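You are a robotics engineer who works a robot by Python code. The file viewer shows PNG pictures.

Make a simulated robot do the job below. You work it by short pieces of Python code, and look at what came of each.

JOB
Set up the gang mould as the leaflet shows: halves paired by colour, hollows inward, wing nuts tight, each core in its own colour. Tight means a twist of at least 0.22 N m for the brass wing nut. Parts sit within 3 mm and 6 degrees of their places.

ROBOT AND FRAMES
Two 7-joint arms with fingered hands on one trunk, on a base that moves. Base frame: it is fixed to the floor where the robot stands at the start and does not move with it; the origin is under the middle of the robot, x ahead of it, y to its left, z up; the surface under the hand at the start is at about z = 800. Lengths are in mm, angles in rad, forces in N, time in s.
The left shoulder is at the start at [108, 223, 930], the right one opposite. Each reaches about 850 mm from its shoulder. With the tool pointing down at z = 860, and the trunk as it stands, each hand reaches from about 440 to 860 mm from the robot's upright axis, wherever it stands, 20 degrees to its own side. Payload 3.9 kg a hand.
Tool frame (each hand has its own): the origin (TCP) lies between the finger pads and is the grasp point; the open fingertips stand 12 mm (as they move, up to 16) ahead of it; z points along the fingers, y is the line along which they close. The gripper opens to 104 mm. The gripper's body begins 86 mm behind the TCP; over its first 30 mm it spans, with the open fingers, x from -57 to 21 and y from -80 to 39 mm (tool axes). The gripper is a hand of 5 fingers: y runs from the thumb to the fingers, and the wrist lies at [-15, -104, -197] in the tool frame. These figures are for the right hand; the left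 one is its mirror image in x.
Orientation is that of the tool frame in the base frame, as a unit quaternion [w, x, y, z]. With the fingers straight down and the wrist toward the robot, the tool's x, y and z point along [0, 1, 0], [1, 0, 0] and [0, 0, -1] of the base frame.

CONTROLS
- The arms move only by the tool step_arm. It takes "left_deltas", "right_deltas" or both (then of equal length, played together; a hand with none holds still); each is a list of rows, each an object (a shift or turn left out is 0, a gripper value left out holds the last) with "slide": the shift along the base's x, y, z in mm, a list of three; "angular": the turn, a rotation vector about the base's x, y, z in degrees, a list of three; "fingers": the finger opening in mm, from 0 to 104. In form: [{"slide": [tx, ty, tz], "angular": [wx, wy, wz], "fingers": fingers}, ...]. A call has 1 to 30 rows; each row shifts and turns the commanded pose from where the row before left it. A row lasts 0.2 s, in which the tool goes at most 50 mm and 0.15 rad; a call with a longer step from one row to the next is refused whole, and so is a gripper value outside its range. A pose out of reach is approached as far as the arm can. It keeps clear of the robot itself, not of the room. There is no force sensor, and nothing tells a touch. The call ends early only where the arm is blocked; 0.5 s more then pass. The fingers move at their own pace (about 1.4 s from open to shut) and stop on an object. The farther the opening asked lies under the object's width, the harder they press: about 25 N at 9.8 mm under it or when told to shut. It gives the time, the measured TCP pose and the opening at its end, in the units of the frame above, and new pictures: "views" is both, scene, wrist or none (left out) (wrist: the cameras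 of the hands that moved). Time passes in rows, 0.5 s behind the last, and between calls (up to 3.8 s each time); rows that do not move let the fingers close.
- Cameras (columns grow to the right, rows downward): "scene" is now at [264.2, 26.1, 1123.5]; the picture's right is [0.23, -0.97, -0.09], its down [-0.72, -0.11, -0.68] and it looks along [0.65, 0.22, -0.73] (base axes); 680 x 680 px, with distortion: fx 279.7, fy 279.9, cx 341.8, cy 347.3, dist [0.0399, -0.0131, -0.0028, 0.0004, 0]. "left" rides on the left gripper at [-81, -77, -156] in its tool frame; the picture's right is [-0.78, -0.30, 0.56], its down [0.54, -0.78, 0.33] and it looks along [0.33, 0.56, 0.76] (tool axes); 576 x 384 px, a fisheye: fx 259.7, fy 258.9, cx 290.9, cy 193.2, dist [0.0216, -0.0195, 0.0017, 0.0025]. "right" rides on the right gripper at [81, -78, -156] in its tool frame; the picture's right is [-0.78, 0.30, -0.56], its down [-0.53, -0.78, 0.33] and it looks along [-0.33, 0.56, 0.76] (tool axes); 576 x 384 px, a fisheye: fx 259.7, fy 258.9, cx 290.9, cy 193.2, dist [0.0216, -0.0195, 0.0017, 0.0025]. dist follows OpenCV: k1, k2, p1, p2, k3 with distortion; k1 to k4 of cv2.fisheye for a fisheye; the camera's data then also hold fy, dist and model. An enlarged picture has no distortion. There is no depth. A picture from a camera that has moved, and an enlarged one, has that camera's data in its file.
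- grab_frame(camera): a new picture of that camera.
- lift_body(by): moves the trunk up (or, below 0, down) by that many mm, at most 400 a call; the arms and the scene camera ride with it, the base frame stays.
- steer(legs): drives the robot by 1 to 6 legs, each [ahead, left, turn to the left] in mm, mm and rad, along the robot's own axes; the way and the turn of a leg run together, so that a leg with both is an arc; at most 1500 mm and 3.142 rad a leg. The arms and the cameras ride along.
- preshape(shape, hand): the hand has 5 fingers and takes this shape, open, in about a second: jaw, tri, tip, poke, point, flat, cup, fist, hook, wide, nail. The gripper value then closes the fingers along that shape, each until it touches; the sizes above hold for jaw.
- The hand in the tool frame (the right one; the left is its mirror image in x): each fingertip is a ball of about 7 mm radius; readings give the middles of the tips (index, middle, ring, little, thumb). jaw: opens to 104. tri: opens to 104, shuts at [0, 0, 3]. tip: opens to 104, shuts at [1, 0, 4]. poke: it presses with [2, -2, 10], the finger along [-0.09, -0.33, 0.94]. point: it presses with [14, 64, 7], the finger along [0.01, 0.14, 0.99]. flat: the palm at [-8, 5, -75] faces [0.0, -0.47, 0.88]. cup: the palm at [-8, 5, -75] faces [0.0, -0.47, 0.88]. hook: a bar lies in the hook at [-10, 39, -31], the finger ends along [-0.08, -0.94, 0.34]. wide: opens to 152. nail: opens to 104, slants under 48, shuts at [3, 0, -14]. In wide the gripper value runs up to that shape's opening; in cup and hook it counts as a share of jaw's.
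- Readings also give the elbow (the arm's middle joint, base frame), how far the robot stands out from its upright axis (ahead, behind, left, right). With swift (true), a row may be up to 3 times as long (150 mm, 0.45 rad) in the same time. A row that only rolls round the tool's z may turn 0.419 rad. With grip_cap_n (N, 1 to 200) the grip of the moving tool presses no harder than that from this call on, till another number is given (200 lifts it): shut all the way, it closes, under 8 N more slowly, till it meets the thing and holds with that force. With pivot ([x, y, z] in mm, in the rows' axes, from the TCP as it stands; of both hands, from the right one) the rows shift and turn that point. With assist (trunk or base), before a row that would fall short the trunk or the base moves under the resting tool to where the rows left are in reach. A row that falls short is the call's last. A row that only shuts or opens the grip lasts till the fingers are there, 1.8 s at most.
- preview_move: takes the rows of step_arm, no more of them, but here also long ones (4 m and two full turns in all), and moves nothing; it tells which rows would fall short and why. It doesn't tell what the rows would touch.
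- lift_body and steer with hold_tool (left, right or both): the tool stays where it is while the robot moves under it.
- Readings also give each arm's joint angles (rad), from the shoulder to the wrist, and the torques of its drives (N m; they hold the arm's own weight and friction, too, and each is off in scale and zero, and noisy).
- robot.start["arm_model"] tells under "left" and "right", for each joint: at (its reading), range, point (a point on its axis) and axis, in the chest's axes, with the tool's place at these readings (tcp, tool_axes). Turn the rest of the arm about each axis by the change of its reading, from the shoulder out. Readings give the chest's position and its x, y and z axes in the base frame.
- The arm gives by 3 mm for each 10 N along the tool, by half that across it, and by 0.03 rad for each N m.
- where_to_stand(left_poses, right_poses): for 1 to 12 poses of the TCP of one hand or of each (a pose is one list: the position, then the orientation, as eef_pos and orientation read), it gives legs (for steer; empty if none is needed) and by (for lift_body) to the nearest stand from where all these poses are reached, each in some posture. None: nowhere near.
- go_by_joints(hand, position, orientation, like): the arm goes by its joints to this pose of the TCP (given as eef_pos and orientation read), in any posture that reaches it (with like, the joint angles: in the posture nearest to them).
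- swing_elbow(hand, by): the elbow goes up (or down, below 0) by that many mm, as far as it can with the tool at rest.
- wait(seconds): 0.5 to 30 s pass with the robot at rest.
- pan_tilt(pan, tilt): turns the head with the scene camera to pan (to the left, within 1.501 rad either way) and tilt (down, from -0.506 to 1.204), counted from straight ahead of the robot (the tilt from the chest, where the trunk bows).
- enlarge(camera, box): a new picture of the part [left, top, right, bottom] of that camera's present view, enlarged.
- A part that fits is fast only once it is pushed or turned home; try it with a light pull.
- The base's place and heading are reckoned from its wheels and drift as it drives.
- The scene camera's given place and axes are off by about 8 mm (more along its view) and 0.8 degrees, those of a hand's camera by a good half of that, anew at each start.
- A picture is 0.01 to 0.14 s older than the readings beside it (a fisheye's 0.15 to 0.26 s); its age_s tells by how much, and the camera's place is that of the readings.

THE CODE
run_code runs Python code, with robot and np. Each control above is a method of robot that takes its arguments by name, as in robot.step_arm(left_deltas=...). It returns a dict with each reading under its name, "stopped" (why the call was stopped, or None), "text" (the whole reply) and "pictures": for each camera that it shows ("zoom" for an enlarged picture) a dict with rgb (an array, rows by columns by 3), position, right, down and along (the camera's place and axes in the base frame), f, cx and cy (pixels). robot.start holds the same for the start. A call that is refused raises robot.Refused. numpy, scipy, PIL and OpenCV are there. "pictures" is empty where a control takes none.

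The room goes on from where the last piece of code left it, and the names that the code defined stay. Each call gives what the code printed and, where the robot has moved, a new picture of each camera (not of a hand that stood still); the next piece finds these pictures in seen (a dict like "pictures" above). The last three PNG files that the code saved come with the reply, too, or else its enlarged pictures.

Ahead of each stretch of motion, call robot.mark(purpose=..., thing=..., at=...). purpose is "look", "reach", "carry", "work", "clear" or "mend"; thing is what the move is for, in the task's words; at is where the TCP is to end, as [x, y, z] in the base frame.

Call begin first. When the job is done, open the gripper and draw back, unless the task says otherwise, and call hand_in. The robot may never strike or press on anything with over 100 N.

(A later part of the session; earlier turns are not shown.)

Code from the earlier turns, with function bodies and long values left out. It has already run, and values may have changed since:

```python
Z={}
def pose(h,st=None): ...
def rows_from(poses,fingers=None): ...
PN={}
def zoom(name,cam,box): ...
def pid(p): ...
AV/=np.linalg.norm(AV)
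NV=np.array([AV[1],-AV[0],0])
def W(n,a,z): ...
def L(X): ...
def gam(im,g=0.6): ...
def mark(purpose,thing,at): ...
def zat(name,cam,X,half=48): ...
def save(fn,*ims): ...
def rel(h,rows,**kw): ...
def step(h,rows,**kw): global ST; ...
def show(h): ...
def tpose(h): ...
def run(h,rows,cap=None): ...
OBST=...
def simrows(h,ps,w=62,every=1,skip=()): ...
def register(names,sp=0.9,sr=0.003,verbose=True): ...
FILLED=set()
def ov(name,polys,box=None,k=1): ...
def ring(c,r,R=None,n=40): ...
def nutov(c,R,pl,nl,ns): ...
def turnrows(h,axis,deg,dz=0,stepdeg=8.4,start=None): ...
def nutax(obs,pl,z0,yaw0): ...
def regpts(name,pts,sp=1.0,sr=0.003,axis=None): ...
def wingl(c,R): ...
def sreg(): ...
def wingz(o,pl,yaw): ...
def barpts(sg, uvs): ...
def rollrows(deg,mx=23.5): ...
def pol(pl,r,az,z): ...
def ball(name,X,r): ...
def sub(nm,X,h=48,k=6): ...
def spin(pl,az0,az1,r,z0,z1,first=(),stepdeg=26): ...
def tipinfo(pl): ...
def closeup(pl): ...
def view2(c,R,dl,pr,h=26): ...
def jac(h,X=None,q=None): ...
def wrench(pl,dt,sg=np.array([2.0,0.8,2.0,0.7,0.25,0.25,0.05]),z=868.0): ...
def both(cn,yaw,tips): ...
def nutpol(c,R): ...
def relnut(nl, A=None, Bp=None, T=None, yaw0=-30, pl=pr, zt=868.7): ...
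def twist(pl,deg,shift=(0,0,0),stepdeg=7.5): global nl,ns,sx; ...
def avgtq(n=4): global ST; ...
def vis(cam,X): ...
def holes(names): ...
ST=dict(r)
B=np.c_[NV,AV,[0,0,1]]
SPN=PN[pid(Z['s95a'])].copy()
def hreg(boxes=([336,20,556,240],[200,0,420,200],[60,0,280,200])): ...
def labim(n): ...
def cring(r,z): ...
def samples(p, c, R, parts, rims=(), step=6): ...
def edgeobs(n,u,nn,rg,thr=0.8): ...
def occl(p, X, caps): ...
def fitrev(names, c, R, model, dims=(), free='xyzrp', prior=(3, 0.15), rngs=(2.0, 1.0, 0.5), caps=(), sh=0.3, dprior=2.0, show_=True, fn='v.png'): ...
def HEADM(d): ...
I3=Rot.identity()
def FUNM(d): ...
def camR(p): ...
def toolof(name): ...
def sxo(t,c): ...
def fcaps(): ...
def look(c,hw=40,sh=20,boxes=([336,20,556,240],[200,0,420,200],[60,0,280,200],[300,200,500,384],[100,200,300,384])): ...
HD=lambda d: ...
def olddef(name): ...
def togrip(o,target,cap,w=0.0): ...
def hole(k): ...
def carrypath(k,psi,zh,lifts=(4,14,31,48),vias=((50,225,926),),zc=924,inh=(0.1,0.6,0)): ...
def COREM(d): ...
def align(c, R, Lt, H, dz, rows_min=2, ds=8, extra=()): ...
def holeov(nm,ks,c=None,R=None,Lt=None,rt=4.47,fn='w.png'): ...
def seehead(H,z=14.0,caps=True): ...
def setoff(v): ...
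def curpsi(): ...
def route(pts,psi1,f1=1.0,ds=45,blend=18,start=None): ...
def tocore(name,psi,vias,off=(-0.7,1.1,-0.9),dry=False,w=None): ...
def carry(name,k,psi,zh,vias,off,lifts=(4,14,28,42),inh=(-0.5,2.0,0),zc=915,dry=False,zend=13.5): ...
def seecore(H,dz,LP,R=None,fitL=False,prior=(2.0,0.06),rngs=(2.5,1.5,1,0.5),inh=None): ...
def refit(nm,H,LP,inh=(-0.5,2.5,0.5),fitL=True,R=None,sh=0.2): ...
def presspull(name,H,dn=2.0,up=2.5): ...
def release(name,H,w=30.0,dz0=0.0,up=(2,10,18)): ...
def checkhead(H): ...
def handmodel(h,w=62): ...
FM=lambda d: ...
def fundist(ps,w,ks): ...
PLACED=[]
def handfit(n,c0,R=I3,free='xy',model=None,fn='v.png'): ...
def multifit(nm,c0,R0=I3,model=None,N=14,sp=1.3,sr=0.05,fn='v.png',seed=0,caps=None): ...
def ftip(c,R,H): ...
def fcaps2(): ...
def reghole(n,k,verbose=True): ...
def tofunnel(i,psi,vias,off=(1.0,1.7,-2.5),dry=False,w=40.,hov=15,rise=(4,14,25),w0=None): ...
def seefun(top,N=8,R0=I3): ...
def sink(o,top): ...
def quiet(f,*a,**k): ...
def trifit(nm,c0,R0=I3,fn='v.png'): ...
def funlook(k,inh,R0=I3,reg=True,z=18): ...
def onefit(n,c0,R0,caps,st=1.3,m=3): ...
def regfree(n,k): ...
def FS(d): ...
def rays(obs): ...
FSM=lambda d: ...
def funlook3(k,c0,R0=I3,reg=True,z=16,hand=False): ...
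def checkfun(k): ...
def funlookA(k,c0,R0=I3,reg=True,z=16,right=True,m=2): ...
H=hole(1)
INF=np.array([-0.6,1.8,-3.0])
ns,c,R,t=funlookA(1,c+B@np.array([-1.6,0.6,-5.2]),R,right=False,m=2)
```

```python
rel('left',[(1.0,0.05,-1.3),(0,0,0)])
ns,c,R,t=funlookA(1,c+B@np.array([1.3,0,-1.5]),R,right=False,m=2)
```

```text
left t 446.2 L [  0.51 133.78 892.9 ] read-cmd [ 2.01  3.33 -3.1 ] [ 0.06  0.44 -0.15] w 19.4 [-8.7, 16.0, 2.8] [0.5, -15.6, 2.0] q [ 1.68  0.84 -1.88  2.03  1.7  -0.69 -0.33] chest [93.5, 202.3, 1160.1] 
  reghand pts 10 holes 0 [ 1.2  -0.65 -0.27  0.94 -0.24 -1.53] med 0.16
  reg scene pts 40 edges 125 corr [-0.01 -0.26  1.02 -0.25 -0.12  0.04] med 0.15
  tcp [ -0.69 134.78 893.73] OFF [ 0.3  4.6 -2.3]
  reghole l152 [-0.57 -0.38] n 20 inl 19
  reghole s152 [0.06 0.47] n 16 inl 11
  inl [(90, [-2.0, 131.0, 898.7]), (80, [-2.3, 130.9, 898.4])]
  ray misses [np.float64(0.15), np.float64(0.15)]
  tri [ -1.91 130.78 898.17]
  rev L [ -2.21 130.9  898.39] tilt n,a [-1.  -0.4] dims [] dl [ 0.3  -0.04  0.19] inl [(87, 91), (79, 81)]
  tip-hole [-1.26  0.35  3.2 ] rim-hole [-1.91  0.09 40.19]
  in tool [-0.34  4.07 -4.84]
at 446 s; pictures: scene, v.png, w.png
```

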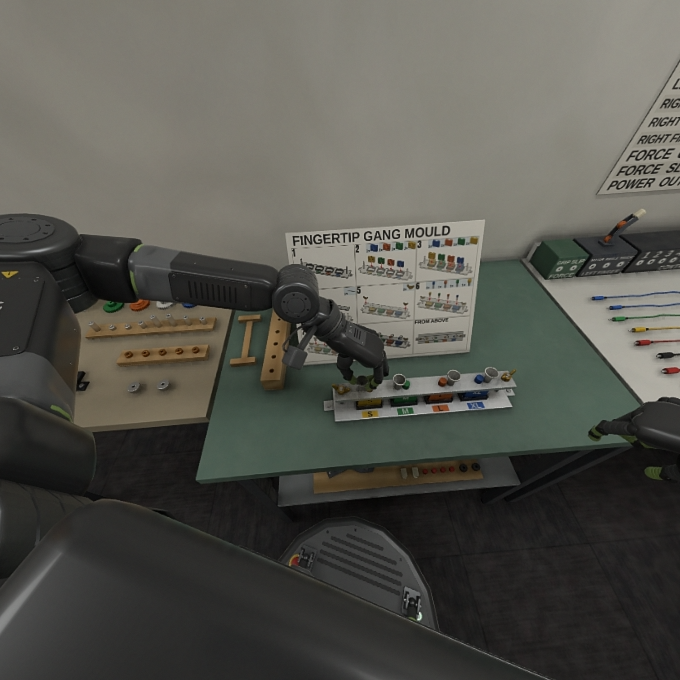

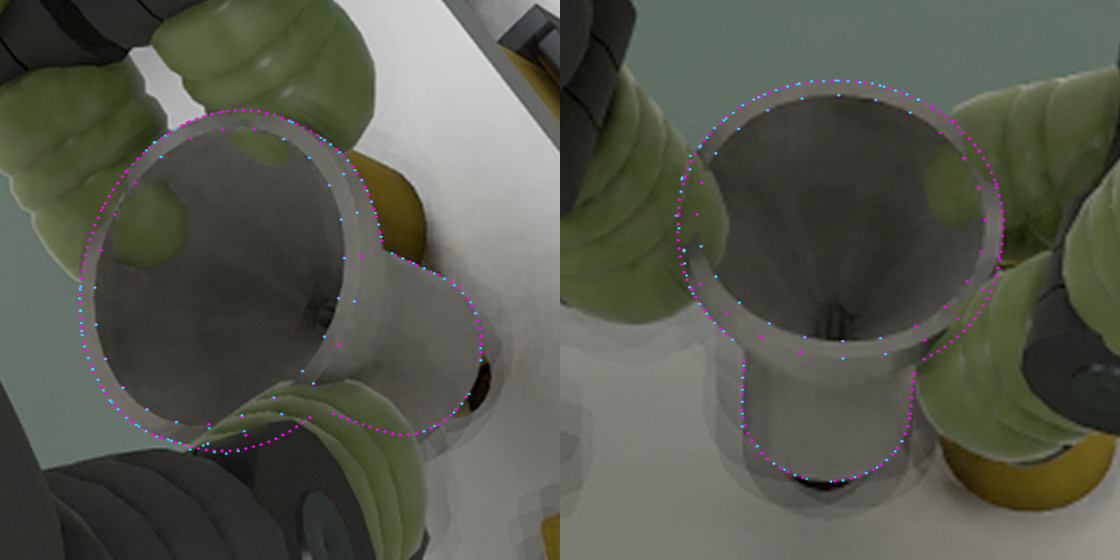

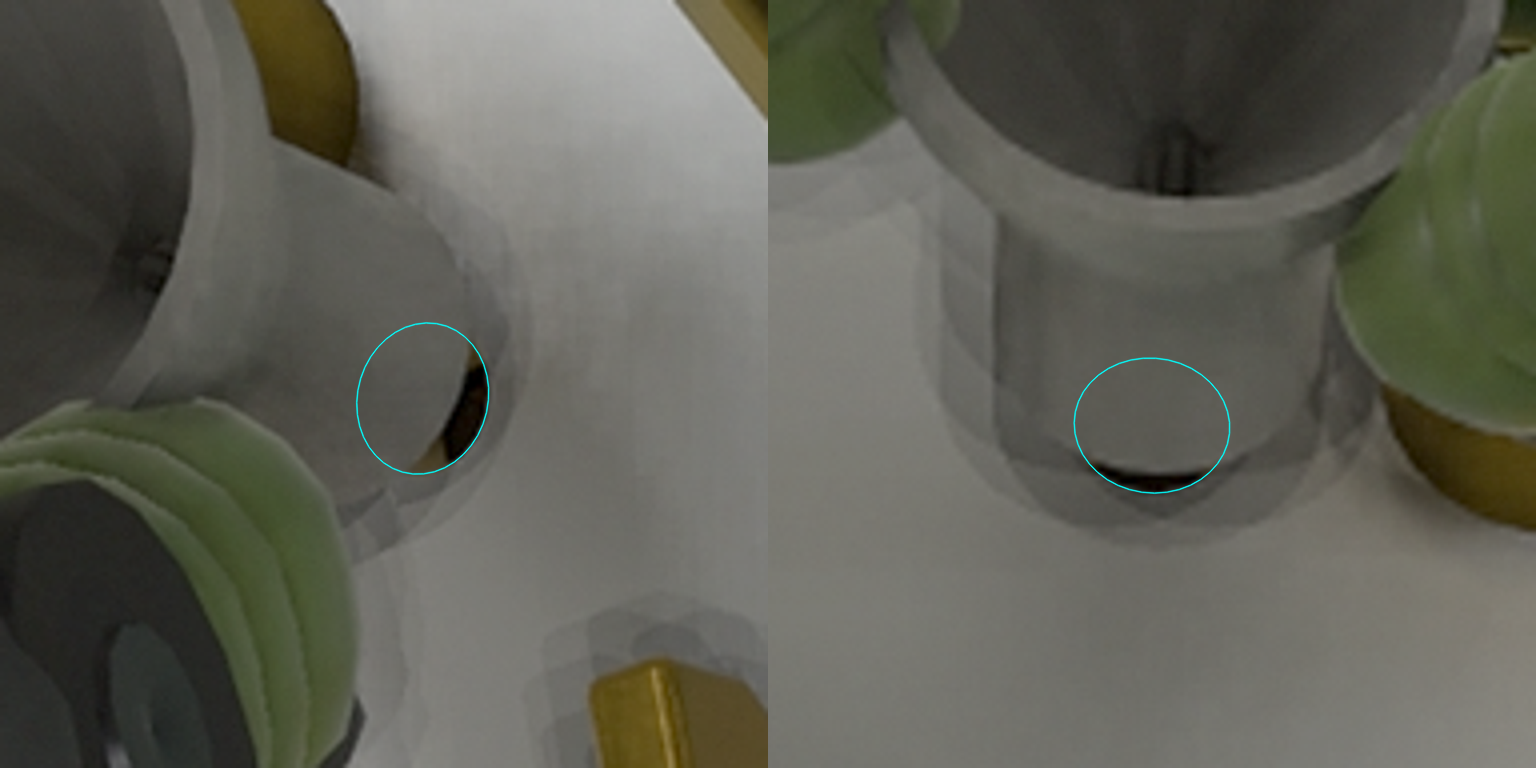

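```python
rel('left',[(1.1,-0.2,-1.7),(0,0,0)])
ns,c,R,t=funlookA(1,c+B@np.array([1.1,-0.2,-1.9]),R,right=False,m=2)
```

```text
left t 446.7 L [  1.47 133.42 893.4 ] read-cmd [ 1.85  3.2  -0.9 ] [ 0.17  0.42 -0.15] w 19.4 [-8.7, 16.0, 2.8] [0.5, -15.6, 2.0] q [ 1.68  0.84 -1.87  2.03  1.7  -0.69 -0.34] chest [93.4, 202.3, 1160.1] 
  reghand pts 9 holes 0 [ 6.68 -1.29 -1.34  0.34 -0.28 -1.11] med 0.18
  reg scene pts 40 edges 125 corr [ 0.05 -0.27  1.02 -0.26 -0.14  0.06] med 0.15
  tcp [  0.13 133.07 894.51] OFF [0.  3.1 0.2]
  reghole l153 [ 0.25 -0.89] n 15 inl 14
  reghole s153 [0.11 0.47] n 21 inl 16
  inl [(77, [-1.1, 131.0, 897.0]), (76, [-1.1, 131.0, 897.7])]
  ray misses [np.float64(0.22), np.float64(0.22)]
  tri [ -1.05 131.02 897.24]
  rev L [ -0.83 130.94 897.26] tilt n,a [-0.9 -0.3] dims [] dl [-0.32  0.15 -0.25] inl [(75, 77), (73, 75)]
  tip-hole [0.06 0.35 2.07] rim-hole [-0.53  0.14 39.06]
  in tool [-0.81  2.29 -2.48]
at 447 s; pictures: scene, v.png, w.png
```

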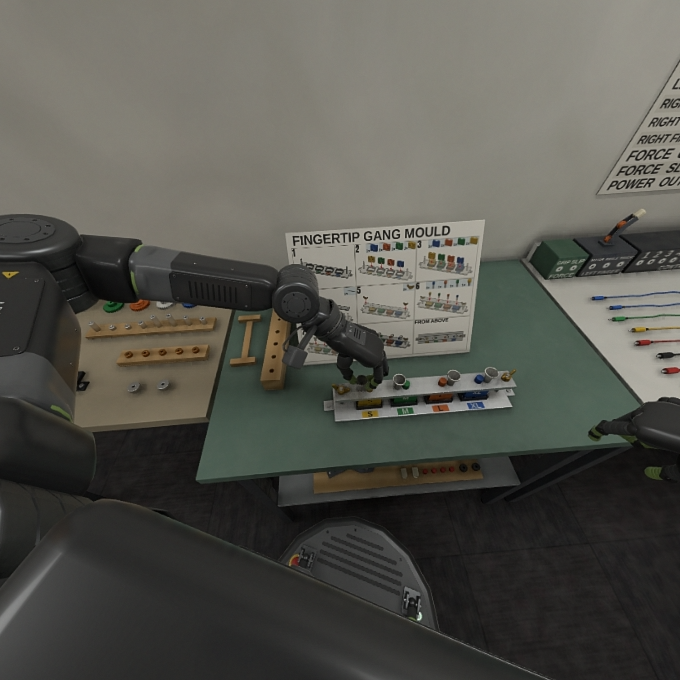

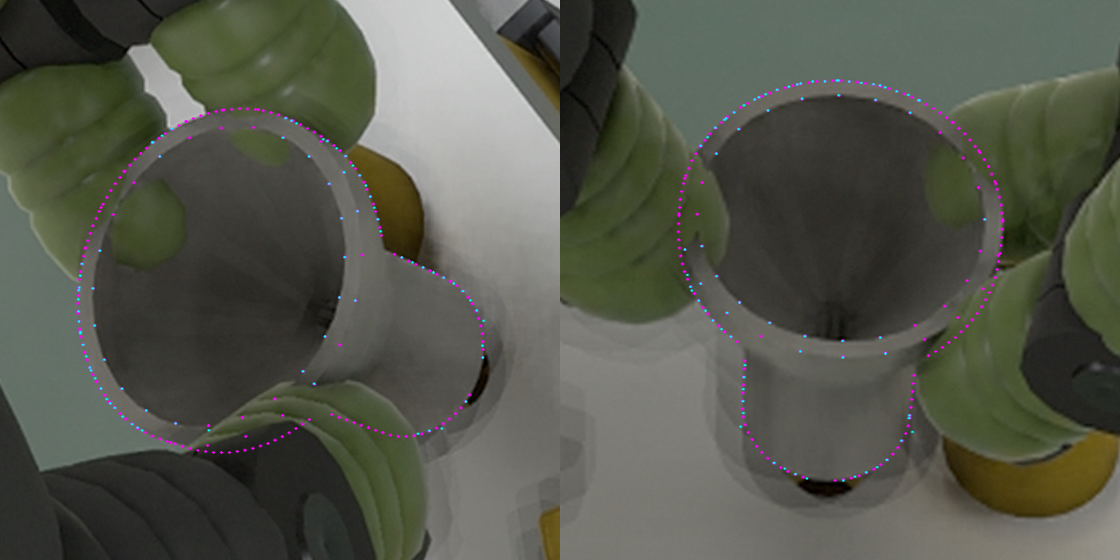

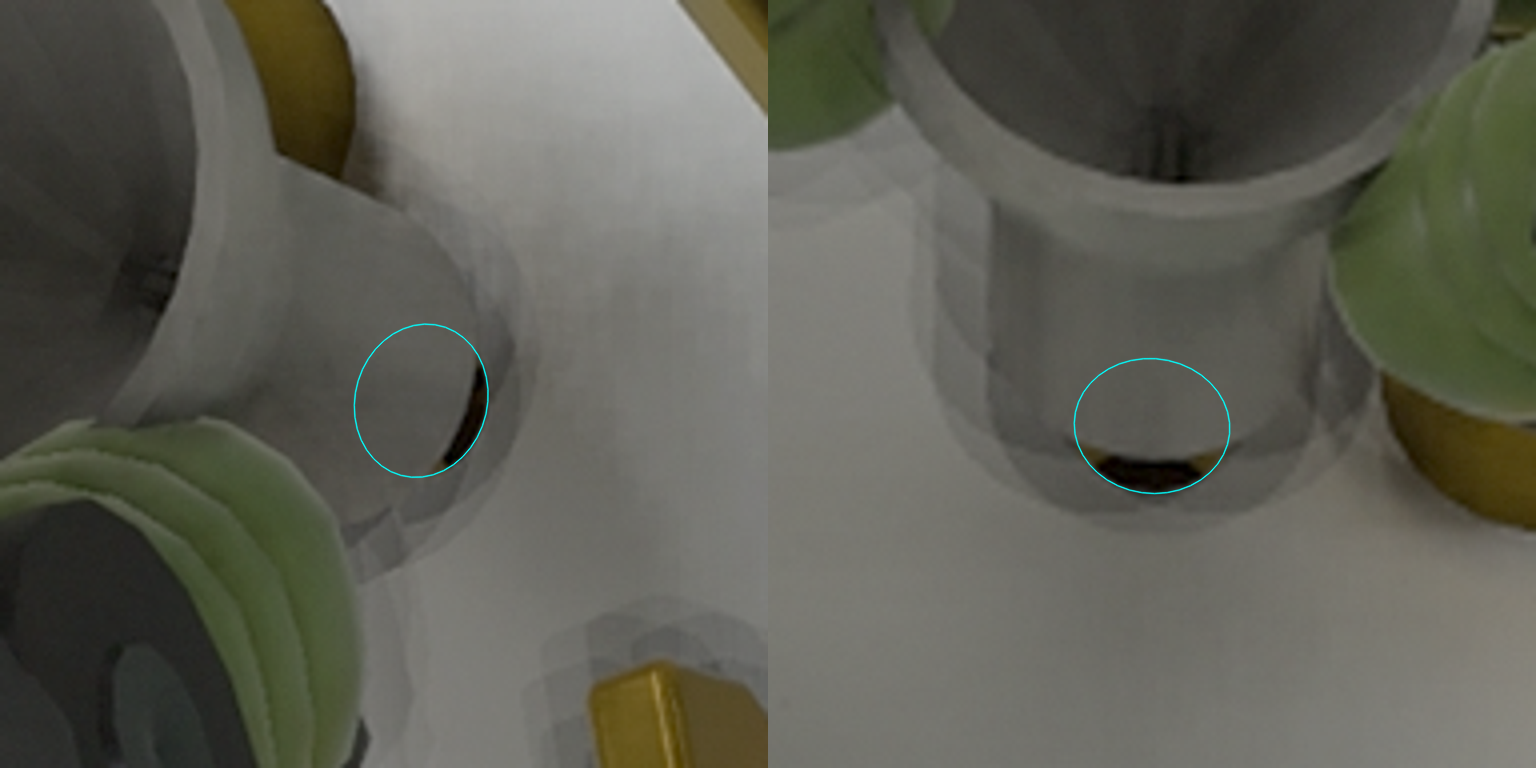

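```python
rel('left',[(0.1,-0.2,-2.2),(0.1,0,-2.4),(0.1,0,-2.2),(0,0,-1.6),(0,0,0)])
ns,c,R,t=funlookA(1,H+[0,0,30.8],R,right=False,reg=False,m=2)
save('w.png',gam(Z[ns[0]]['rgb'],0.7),gam(Z[ns[1]]['rgb'],0.7))
```

```text
left t 448.2 L [  2.43 132.45 883.3 ] read-cmd [ 2.39  2.34 -2.6 ] [ 0.06  0.44 -0.15] w 14.0 [-9.2, 13.4, 4.6] [-0.2, -12.3, 2.7] q [ 1.66  0.84 -1.88  2.02  1.68 -0.68 -0.34] chest [93.4, 202.3, 1160.1] 
  reghand pts 8 holes 0 [ 2.38 -1.98 -0.23 -0.38 -0.35 -0.05] med 0.09
  reg scene pts 40 edges 126 corr [ 0.07 -0.28  1.06 -0.25 -0.14  0.05] med 0.15
  tcp [  2.39 131.58 883.96] OFF [ 2.   1.8 -1.9]
  inl [(68, [-1.2, 130.8, 890.0]), (67, [-2.0, 130.8, 891.3])]
  ray misses [np.float64(0.02), np.float64(0.02)]
  tri [ -0.8  130.42 889.23]
  rev L [ -1.05 130.58 889.74] tilt n,a [-1.2 -0.5] dims [] dl [ 0.05  0.07 -0.06] inl [(65, 72), (64, 71)]
  tip-hole [ 0.04  0.12 -5.45] rim-hole [-0.75 -0.22 31.54]
  in tool [-3.12  1.7  -5.7 ]
at 448 s; pictures: scene, left, v.png, w.png
```

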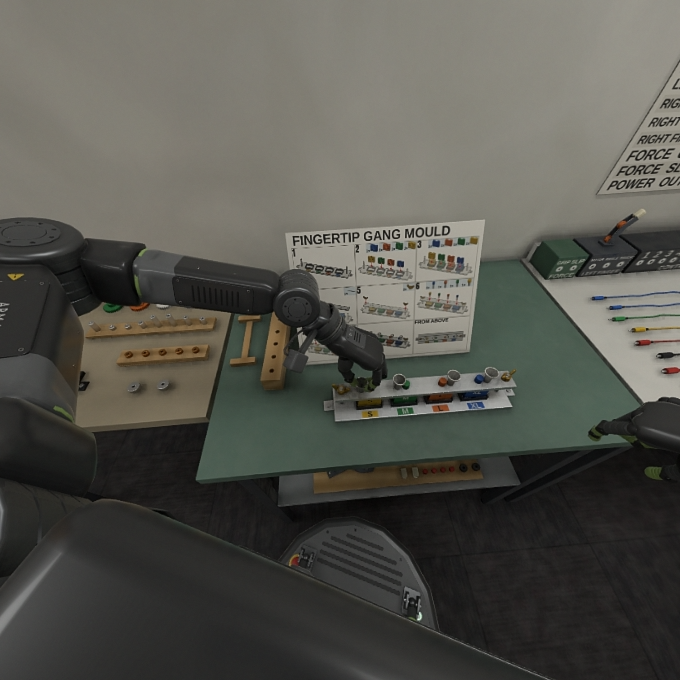

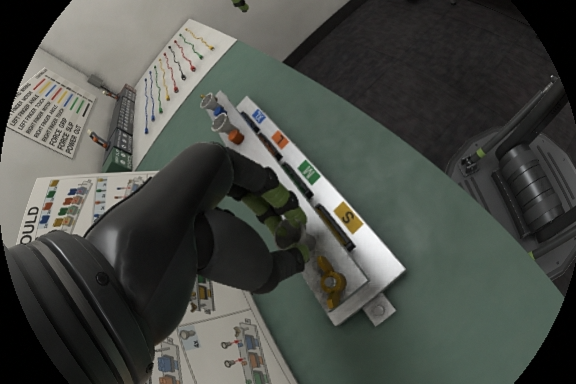

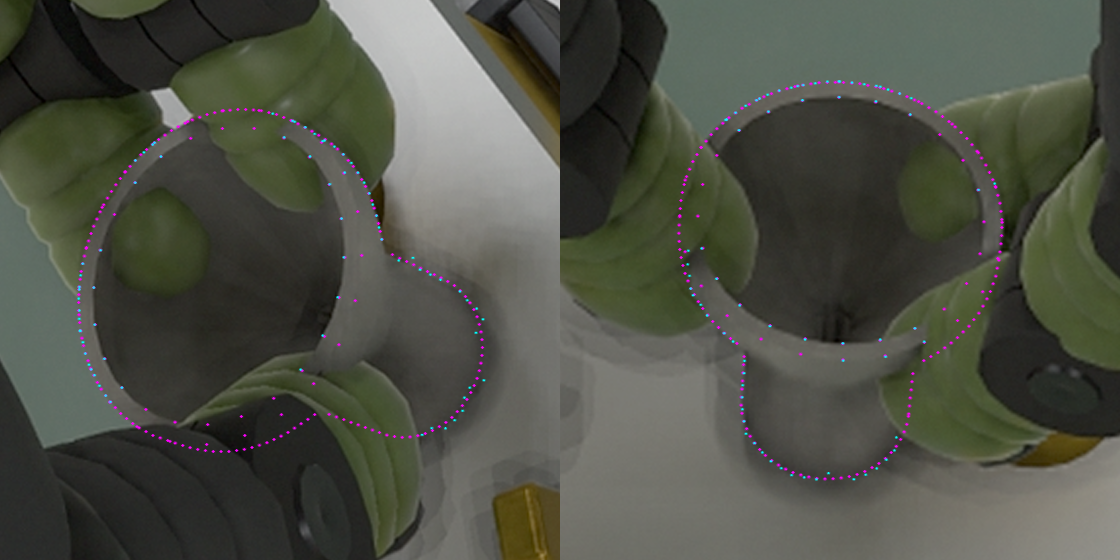

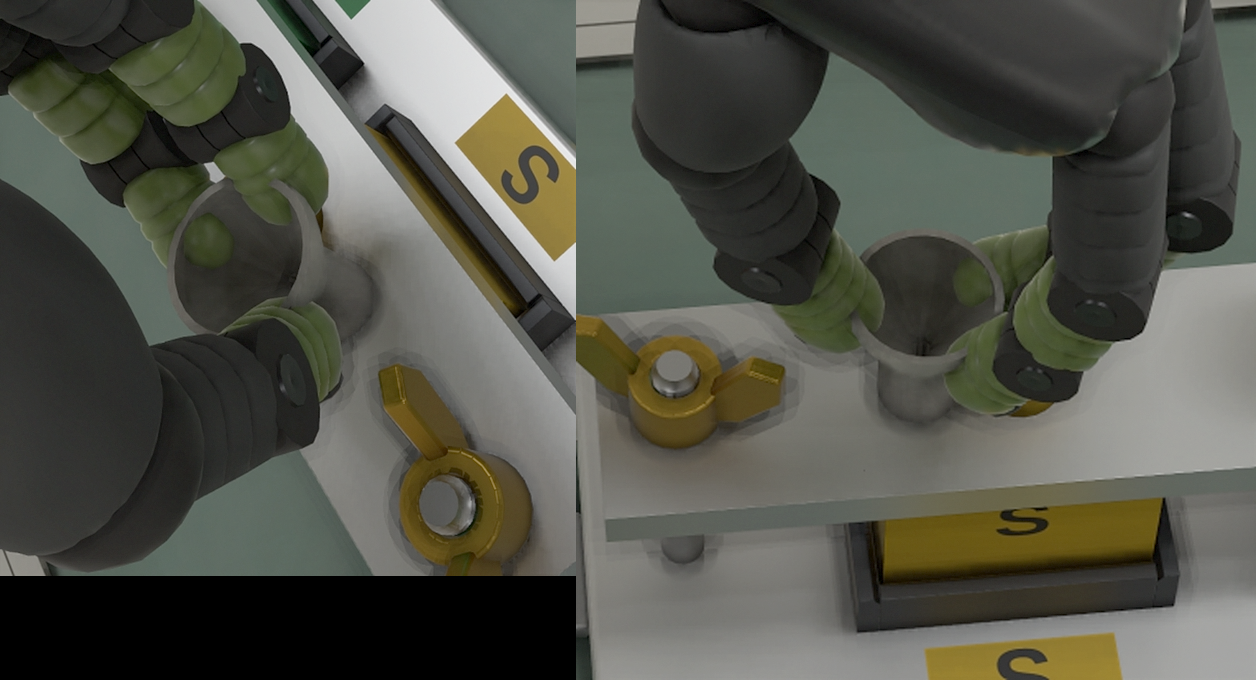

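```python
mark('clear','funnel',H+[0,0,52])
rel('left',[(0,0,0,38),(0,0,0)])
ns,c,R,t=funlookA(1,H+[0,0,30.2],I3,right=False,reg=False,m=1)
```

```text
left t 449.4 L [  2.51 132.57 883.5 ] read-cmd [ 2.49  2.44 -2.4 ] [ 0.06  0.44 -0.15] w 38.7 [-8.7, 25.7, 3.4] [0.3, -27.3, 3.7] q [ 1.66  0.84 -1.88  2.02  1.68 -0.68 -0.34] chest [93.4, 202.3, 1160.1] 
  reghand pts 8 holes 0 [ 2.31 -2.03 -0.12 -0.4  -0.36 -0.11] med 0.11
  reg scene pts 40 edges 129 corr [ 0.07 -0.3   1.02 -0.27 -0.13  0.04] med 0.13
  tcp [  2.49 131.72 884.23] OFF [ 2.1  1.9 -1.7]
  inl [(144, [-0.5, 130.6, 889.3]), (133, [-1.4, 130.6, 890.6])]
  ray misses [np.float64(0.03), np.float64(0.03)]
  tri [ -0.39 130.43 888.98]
  rev L [ -0.69 130.5  889.43] tilt n,a [ 0.1 -0.1] dims [] dl [ 0.2   0.1  -0.07] inl [(144, 147), (134, 137)]
  tip-hole [-0.47 -0.2  -5.77] rim-hole [-0.39 -0.3  31.23]
  in tool [-2.69  1.76 -5.12]
at 449 s; pictures: scene, left, v.png, w.png
```

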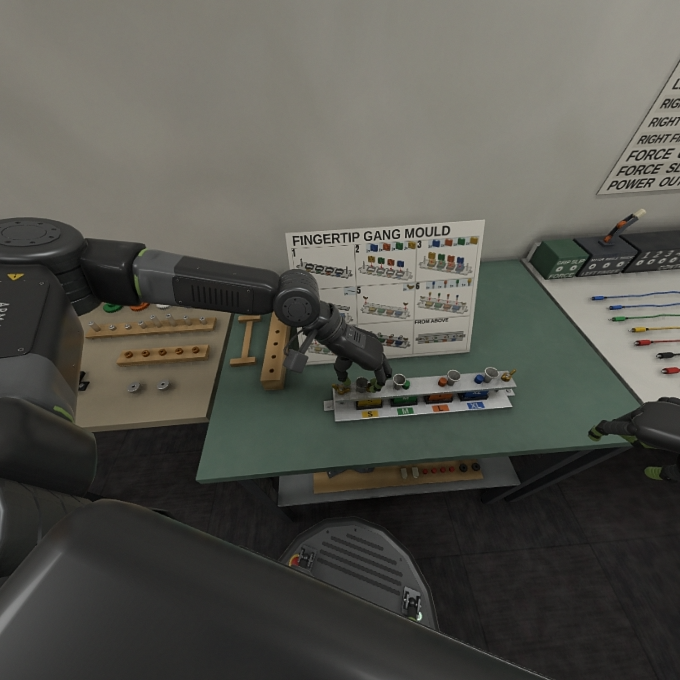

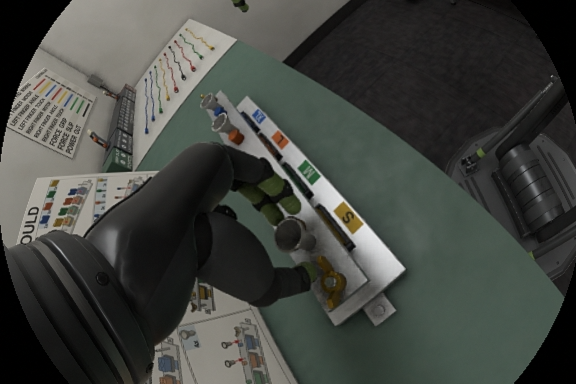

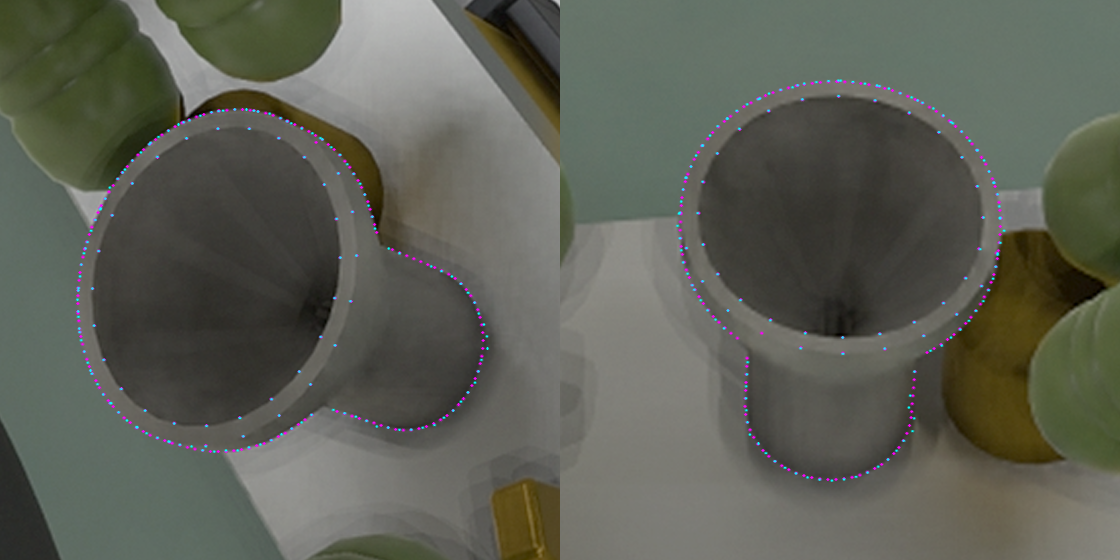

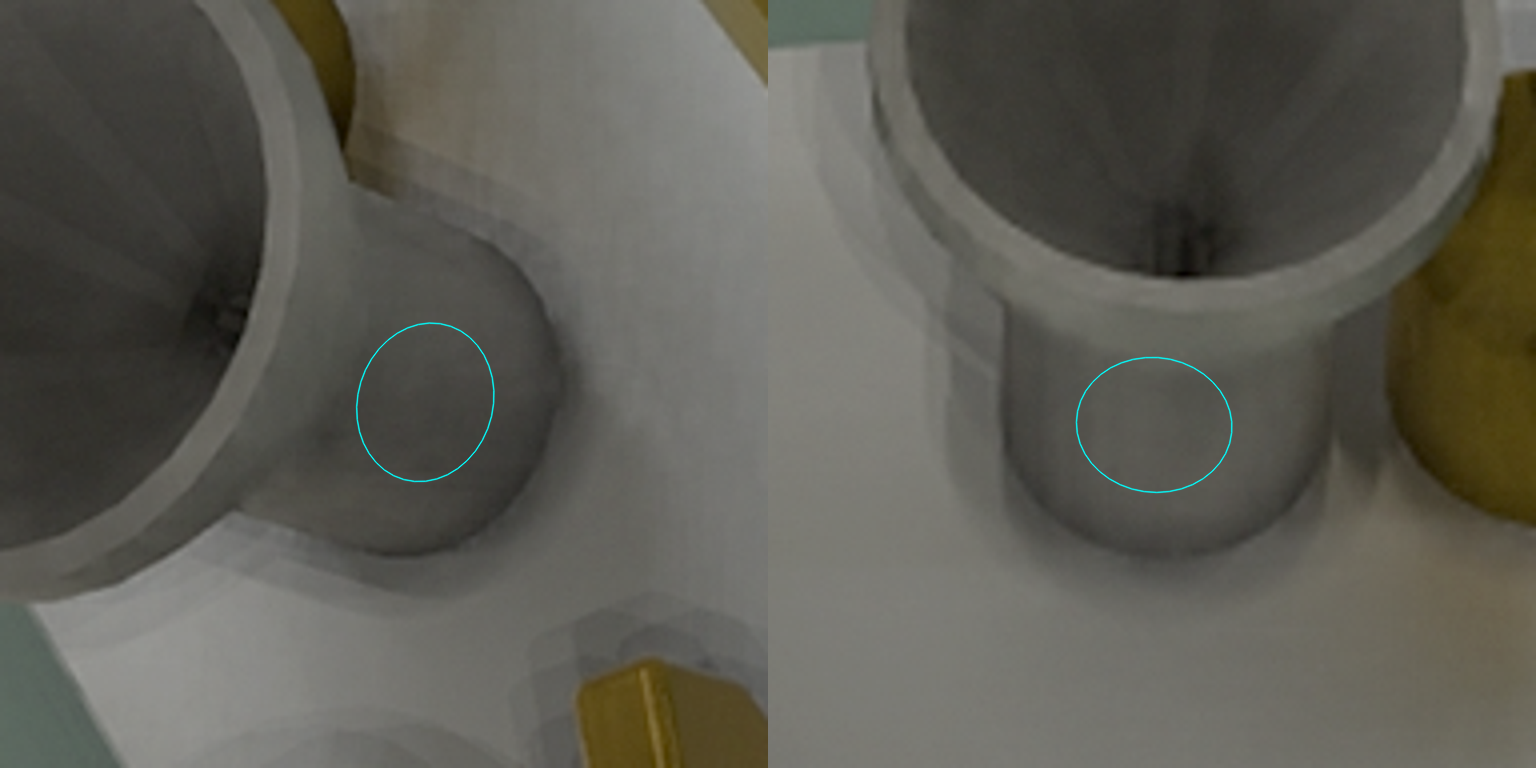

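```python
FILLED.add(1);PLACED.append(H+[0,0,30]);OBST['f1']=([-13,118,858],[13,144,889])
p,Rt=tpose('left')
ps=[(p,Rt),(p+[0,0,4],Rt),(p+[0,0,16],Rt)]+route([W(-10,160,945),W(-60,270,975)],-90,1.0,start=(p+[0,0,34],Rt),blend=25)
simrows('left',ps,w=50);print(fundist(ps,40,PLACED))
rows=rows_from(ps);rows[4]['fingers']=70.0
print(robot.preview_move(left_deltas=rows)['text'][:300])
```

```text
[  2. 132. 884.] q [ 1.66  0.84 -1.88  2.01  1.7  -0.68 -0.36] m 0.5 {'nutL': -5, 'cS': 3, 'f1': 8}
[  2. 132. 888.] q [ 1.66  0.84 -1.87  2.01  1.7  -0.69 -0.36] m 0.5 {'nutL': -1, 'cS': 6, 'f1': 8}
[  2. 132. 900.] q [ 1.68  0.85 -1.86  2.02  1.72 -0.71 -0.35] m 0.49 {'f1': 9, 'nutL': 11, 'cS': 17}
[  2. 132. 918.] q [ 1.72  0.86 -1.84  2.03  1.76 -0.74 -0.35] m 0.48 {'f1': 22, 'nutL': 29, 'f3': 32}
[ -4. 146. 932.] q [ 1.76  0.91 -1.84  2.1   1.74 -0.76 -0.29] m 0.42 {'f1': 31, 'nutL': 43, 'cS': 48}
[-19. 180. 951.] q [ 1.82  1.04 -1.85  2.23  1.72 -0.79 -0.21] m 0.28 {'f1': 50, 'nutL': 61, 'cS': 71}
[-36. 218. 961.] q [ 1.87  1.19 -1.86  2.35  1.7  -0.83 -0.16] m 0.16 {'nutL': 72, 'f1': 73, 'bar': 90}
[-53. 255. 971.] q [ 1.92  1.37 -1.85  2.46  1.71 -0.89 -0.15] m 0.05 {'nutL': 90, 'f1': 108, 'bar': 109}
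[-60. 270. 975.] q [ 1.94  1.44 -1.84  2.5   1.73 -0.92 -0.16] m 0.02 {'nutL': 101, 'bar': 119, 'f1': 123}
[6, 5, 8, 21, 32, 52, 79, 115, 130]
every row is in reach
left fingertips at the last pose, as now bent (base frame): [[427.0, 190.0, 971.0], [445.0, 188.0, 972.0], [466.0, 217.0, 1030.0], [477.0, 217.0, 1036.0], [444.0, 241.0, 972.0]]
at 449 s; pictures: scene
```

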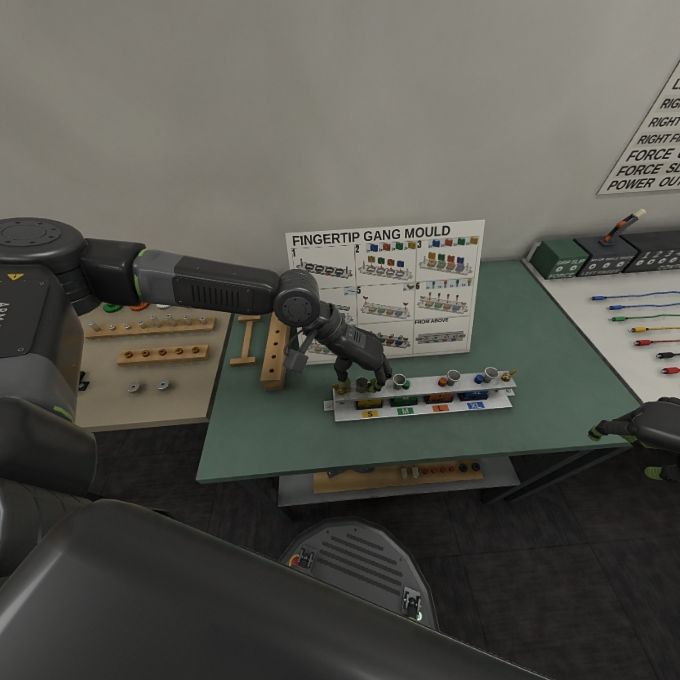

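```python
ps=[(p,Rt),(p+[0,0,4],Rt),(p+[0,0,16],Rt)]+route([W(0,165,950),W(0,290,995)],-103,1.0,start=(p+[0,0,34],Rt),blend=25)
simrows('left',ps,w=70,every=3)
rows=rows_from(ps);rows[4]['fingers']=70.0
mark('clear','funnel',ps[-1][0]);run('left',rows+[{'slide':[0,0,0]}])
zat('fin','scene',W(0,0,850),100);zat('finL','scene',W(0,95,860),48);zat('finR','scene',W(0,-95,860),48)
zoom('lfA','scene',[354,300,476,362])
save('w.png',gam(Z['finL']['rgb'],0.7),gam(Z['finR']['rgb'],0.7));save('x.png',gam(Z['fin']['rgb'],0.7),gam(Z['lfA']['rgb'],0.8))
```

```text
[  2. 132. 884.] q [ 1.66  0.84 -1.88  2.01  1.7  -0.68 -0.36] m 0.5 {'nutL': -5, 'f3': 7, 'cS': 9}
[  2. 132. 918.] q [ 1.72  0.86 -1.84  2.03  1.76 -0.74 -0.35] m 0.48 {'f3': 25, 'f1': 28, 'nutL': 29}
[ -0. 208. 965.] q [ 1.82  1.12 -1.79  2.16  1.91 -0.9  -0.49] m 0.35 {'f1': 67, 'nutL': 75, 'cS': 91}
[ -0. 290. 995.] q [ 1.88  1.39 -1.74  2.2   2.06 -1.09 -0.69] m 0.31 {'nutL': 118, 'f1': 137, 'bar': 137}
left t 452.3 L [ -2.04 286.44 994.5 ] read-cmd [-0.21 -1.61 -2.17] [-0.14  0.34 -0.18] w 67.7 [-8.9, 41.8, 3.4] [-0.2, -42.9, 2.9] q [ 1.85  1.38 -1.7   2.21  2.04 -1.09 -0.66] chest [94.1, 204.3, 1160.7]
at 452 s; pictures: scene, left, w.png, x.png
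```

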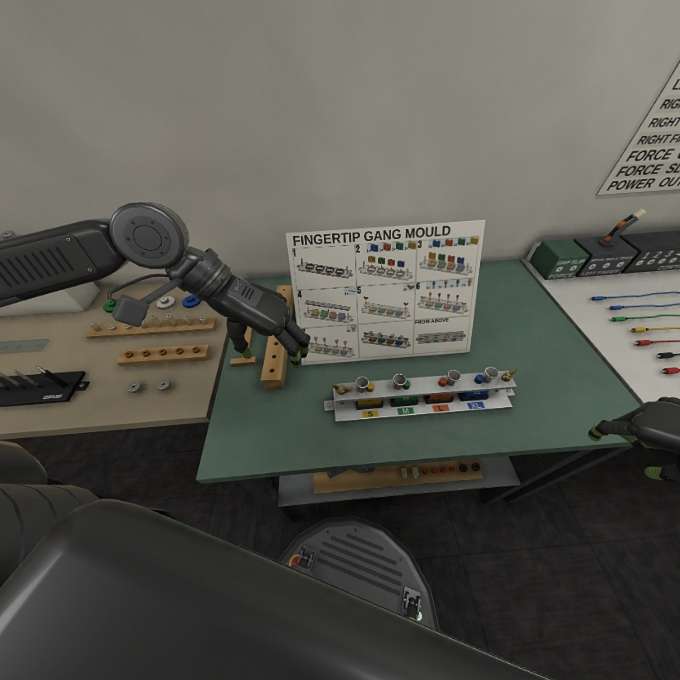

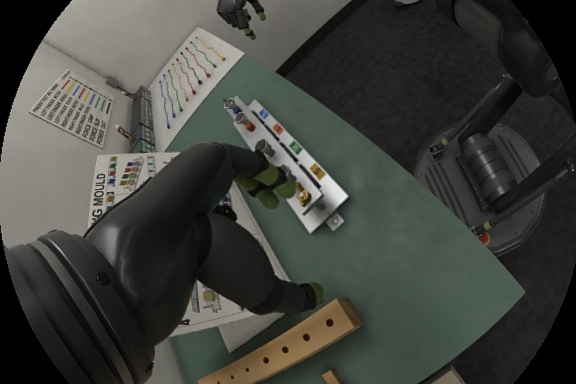

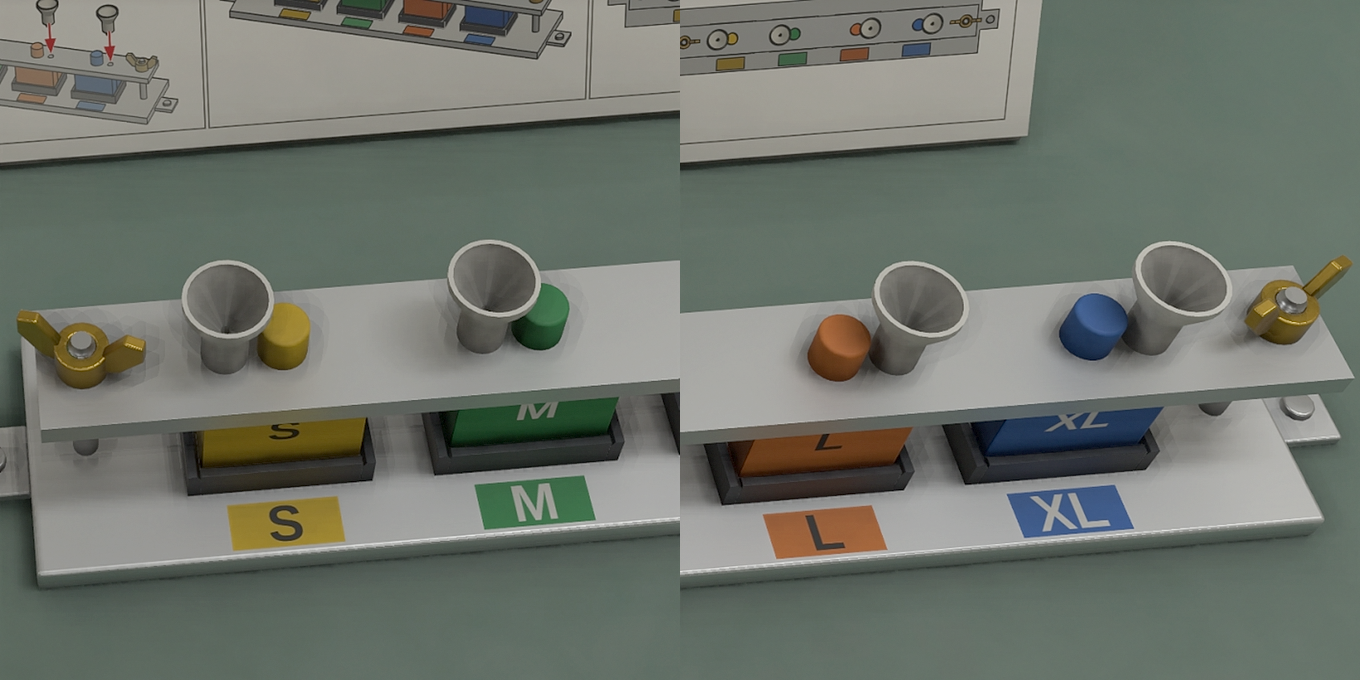

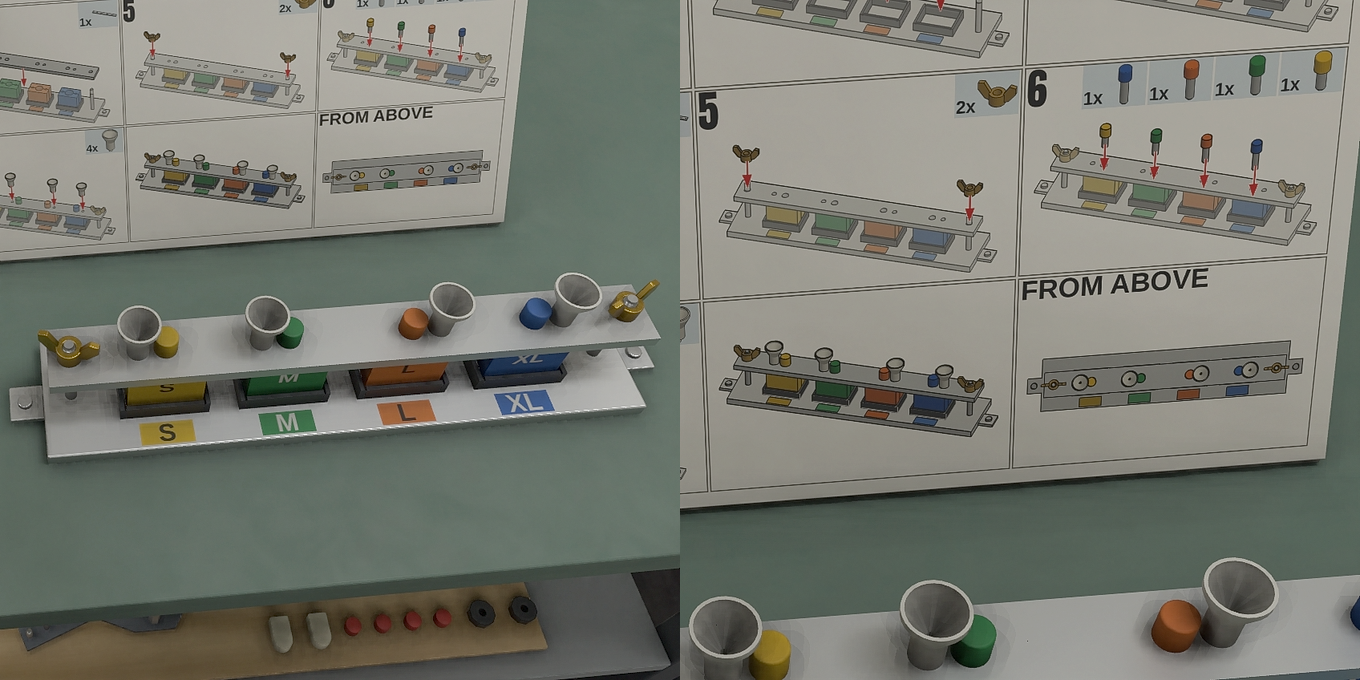

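```python
for k in (1,3,6,8):
    print('funnel',k);checkfun(k)
for k in (2,4,5,7):
    print('core',k);checkhead(hole(k))
zat('nr','scene',W(0,-160,868),16);zat('nl','scene',W(0,160,868),18);zat('nr_x','scene',W(120,0,880),100);zat('nr_y','scene',W(0,0,830),75);PN[pid(Z['nr'])]=SPN;register(['nr_x','nr_y','nr','nl'])
ims=[]
for n,k,yaw in (('nl',0,-118),('nr',9,-65)):
    C=hole(k);d=NV*np.cos(np.radians(yaw))+AV*np.sin(np.radians(yaw));zz=np.array([0,0,1.])
    ims.append(ov(n,[(np.array([C-19*d+zz*19.8,C+19*d+zz*19.8]),(255,0,255)),(ring(C,8),(0,255,255))]))
save('w.png',*ims)
zat('r8','right',W(0,-60,860),75);save('x.png',gam(Z['r8']['rgb'],0.7))
print(ST['left_width'],ST['right_width'],L(pose('right')[0]))
```

```text
funnel 1
  reg scene pts 46 edges 121 corr [-0.05 -0.29  0.69 -0.2  -0.09  0.03] med 0.13
  rev L [ -0.24 130.4  888.72] tilt n,a [ 0.1 -0.1] dims [] dl [0. 0. 0.] inl [(154, 157)]
  rim - hole [ 0.06 -0.4  30.52]
funnel 3
  reg scene pts 46 edges 124 corr [-0.02 -0.36  0.57 -0.15 -0.01 -0.03] med 0.1
  rev L [ -0.24  54.54 888.51] tilt n,a [ 0. -0.] dims [] dl [0. 0. 0.] inl [(157, 158)]
  rim - hole [ 0.04 -0.26 30.31]
funnel 6
  reg scene pts 46 edges 125 corr [ 0.03 -0.46  0.55 -0.1   0.03 -0.02] med 0.1
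  rev L [ -0.11 -56.22 887.45] tilt n,a [-0.1  0.2] dims [] dl [0. 0. 0.] inl [(154, 161)]
  rim - hole [ 0.15 -0.95 29.25]
funnel 8
  reg scene pts 46 edges 115 corr [ 0.01 -0.47  0.35 -0.06  0.03 -0.02] med 0.11
  rev L [  -0.02 -132.64  887.13] tilt n,a [-0.2  0.5] dims [] dl [0. 0. 0.] inl [(143, 161)]
  rim - hole [ 0.21 -1.37 28.92]
core 2
  reg scene pts 46 edges 111 corr [-0.08 -0.38  0.42 -0.12 -0.01 -0.11] med 0.1
  rev L [ -0.16 112.9  872.34] tilt n,a [0. 0.] dims [] dl [0. 0. 0.] inl [(62, 66)]
  head top - hole [ 0.13 -0.86 14.14]
core 4
  reg scene pts 46 edges 116 corr [ 0.01 -0.36  0.67 -0.18  0.01 -0.05] med 0.09
  rev L [ -0.22  37.4  872.07] tilt n,a [0. 0.] dims [] dl [0. 0. 0.] inl [(57, 59)]
  head top - hole [ 0.06 -0.37 13.87]
core 5
  reg scene pts 46 edges 114 corr [ 0.04 -0.46  0.56 -0.1   0.03 -0.01] med 0.1
  rev L [ -0.16 -38.87 871.02] tilt n,a [0. 0.] dims [] dl [0. 0. 0.] inl [(76, 76)]
  head top - hole [ 0.1  -0.64 12.82]
core 7
  reg scene pts 46 edges 115 corr [ 0.03 -0.52  0.44 -0.04  0.04 -0.01] med 0.11
  rev L [  -0.15 -114.78  871.43] tilt n,a [0. 0.] dims [] dl [0. 0. 0.] inl [(78, 78)]
  head top - hole [ 0.08 -0.55 13.23]
  reg scene pts 46 edges 111 corr [-0.08 -0.38  0.42 -0.12 -0.   -0.1 ] med 0.1
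67.7 58.6 [-180.79 -237.5   923.7 ]
at 452 s; pictures: ck.png, w.png, x.png
```

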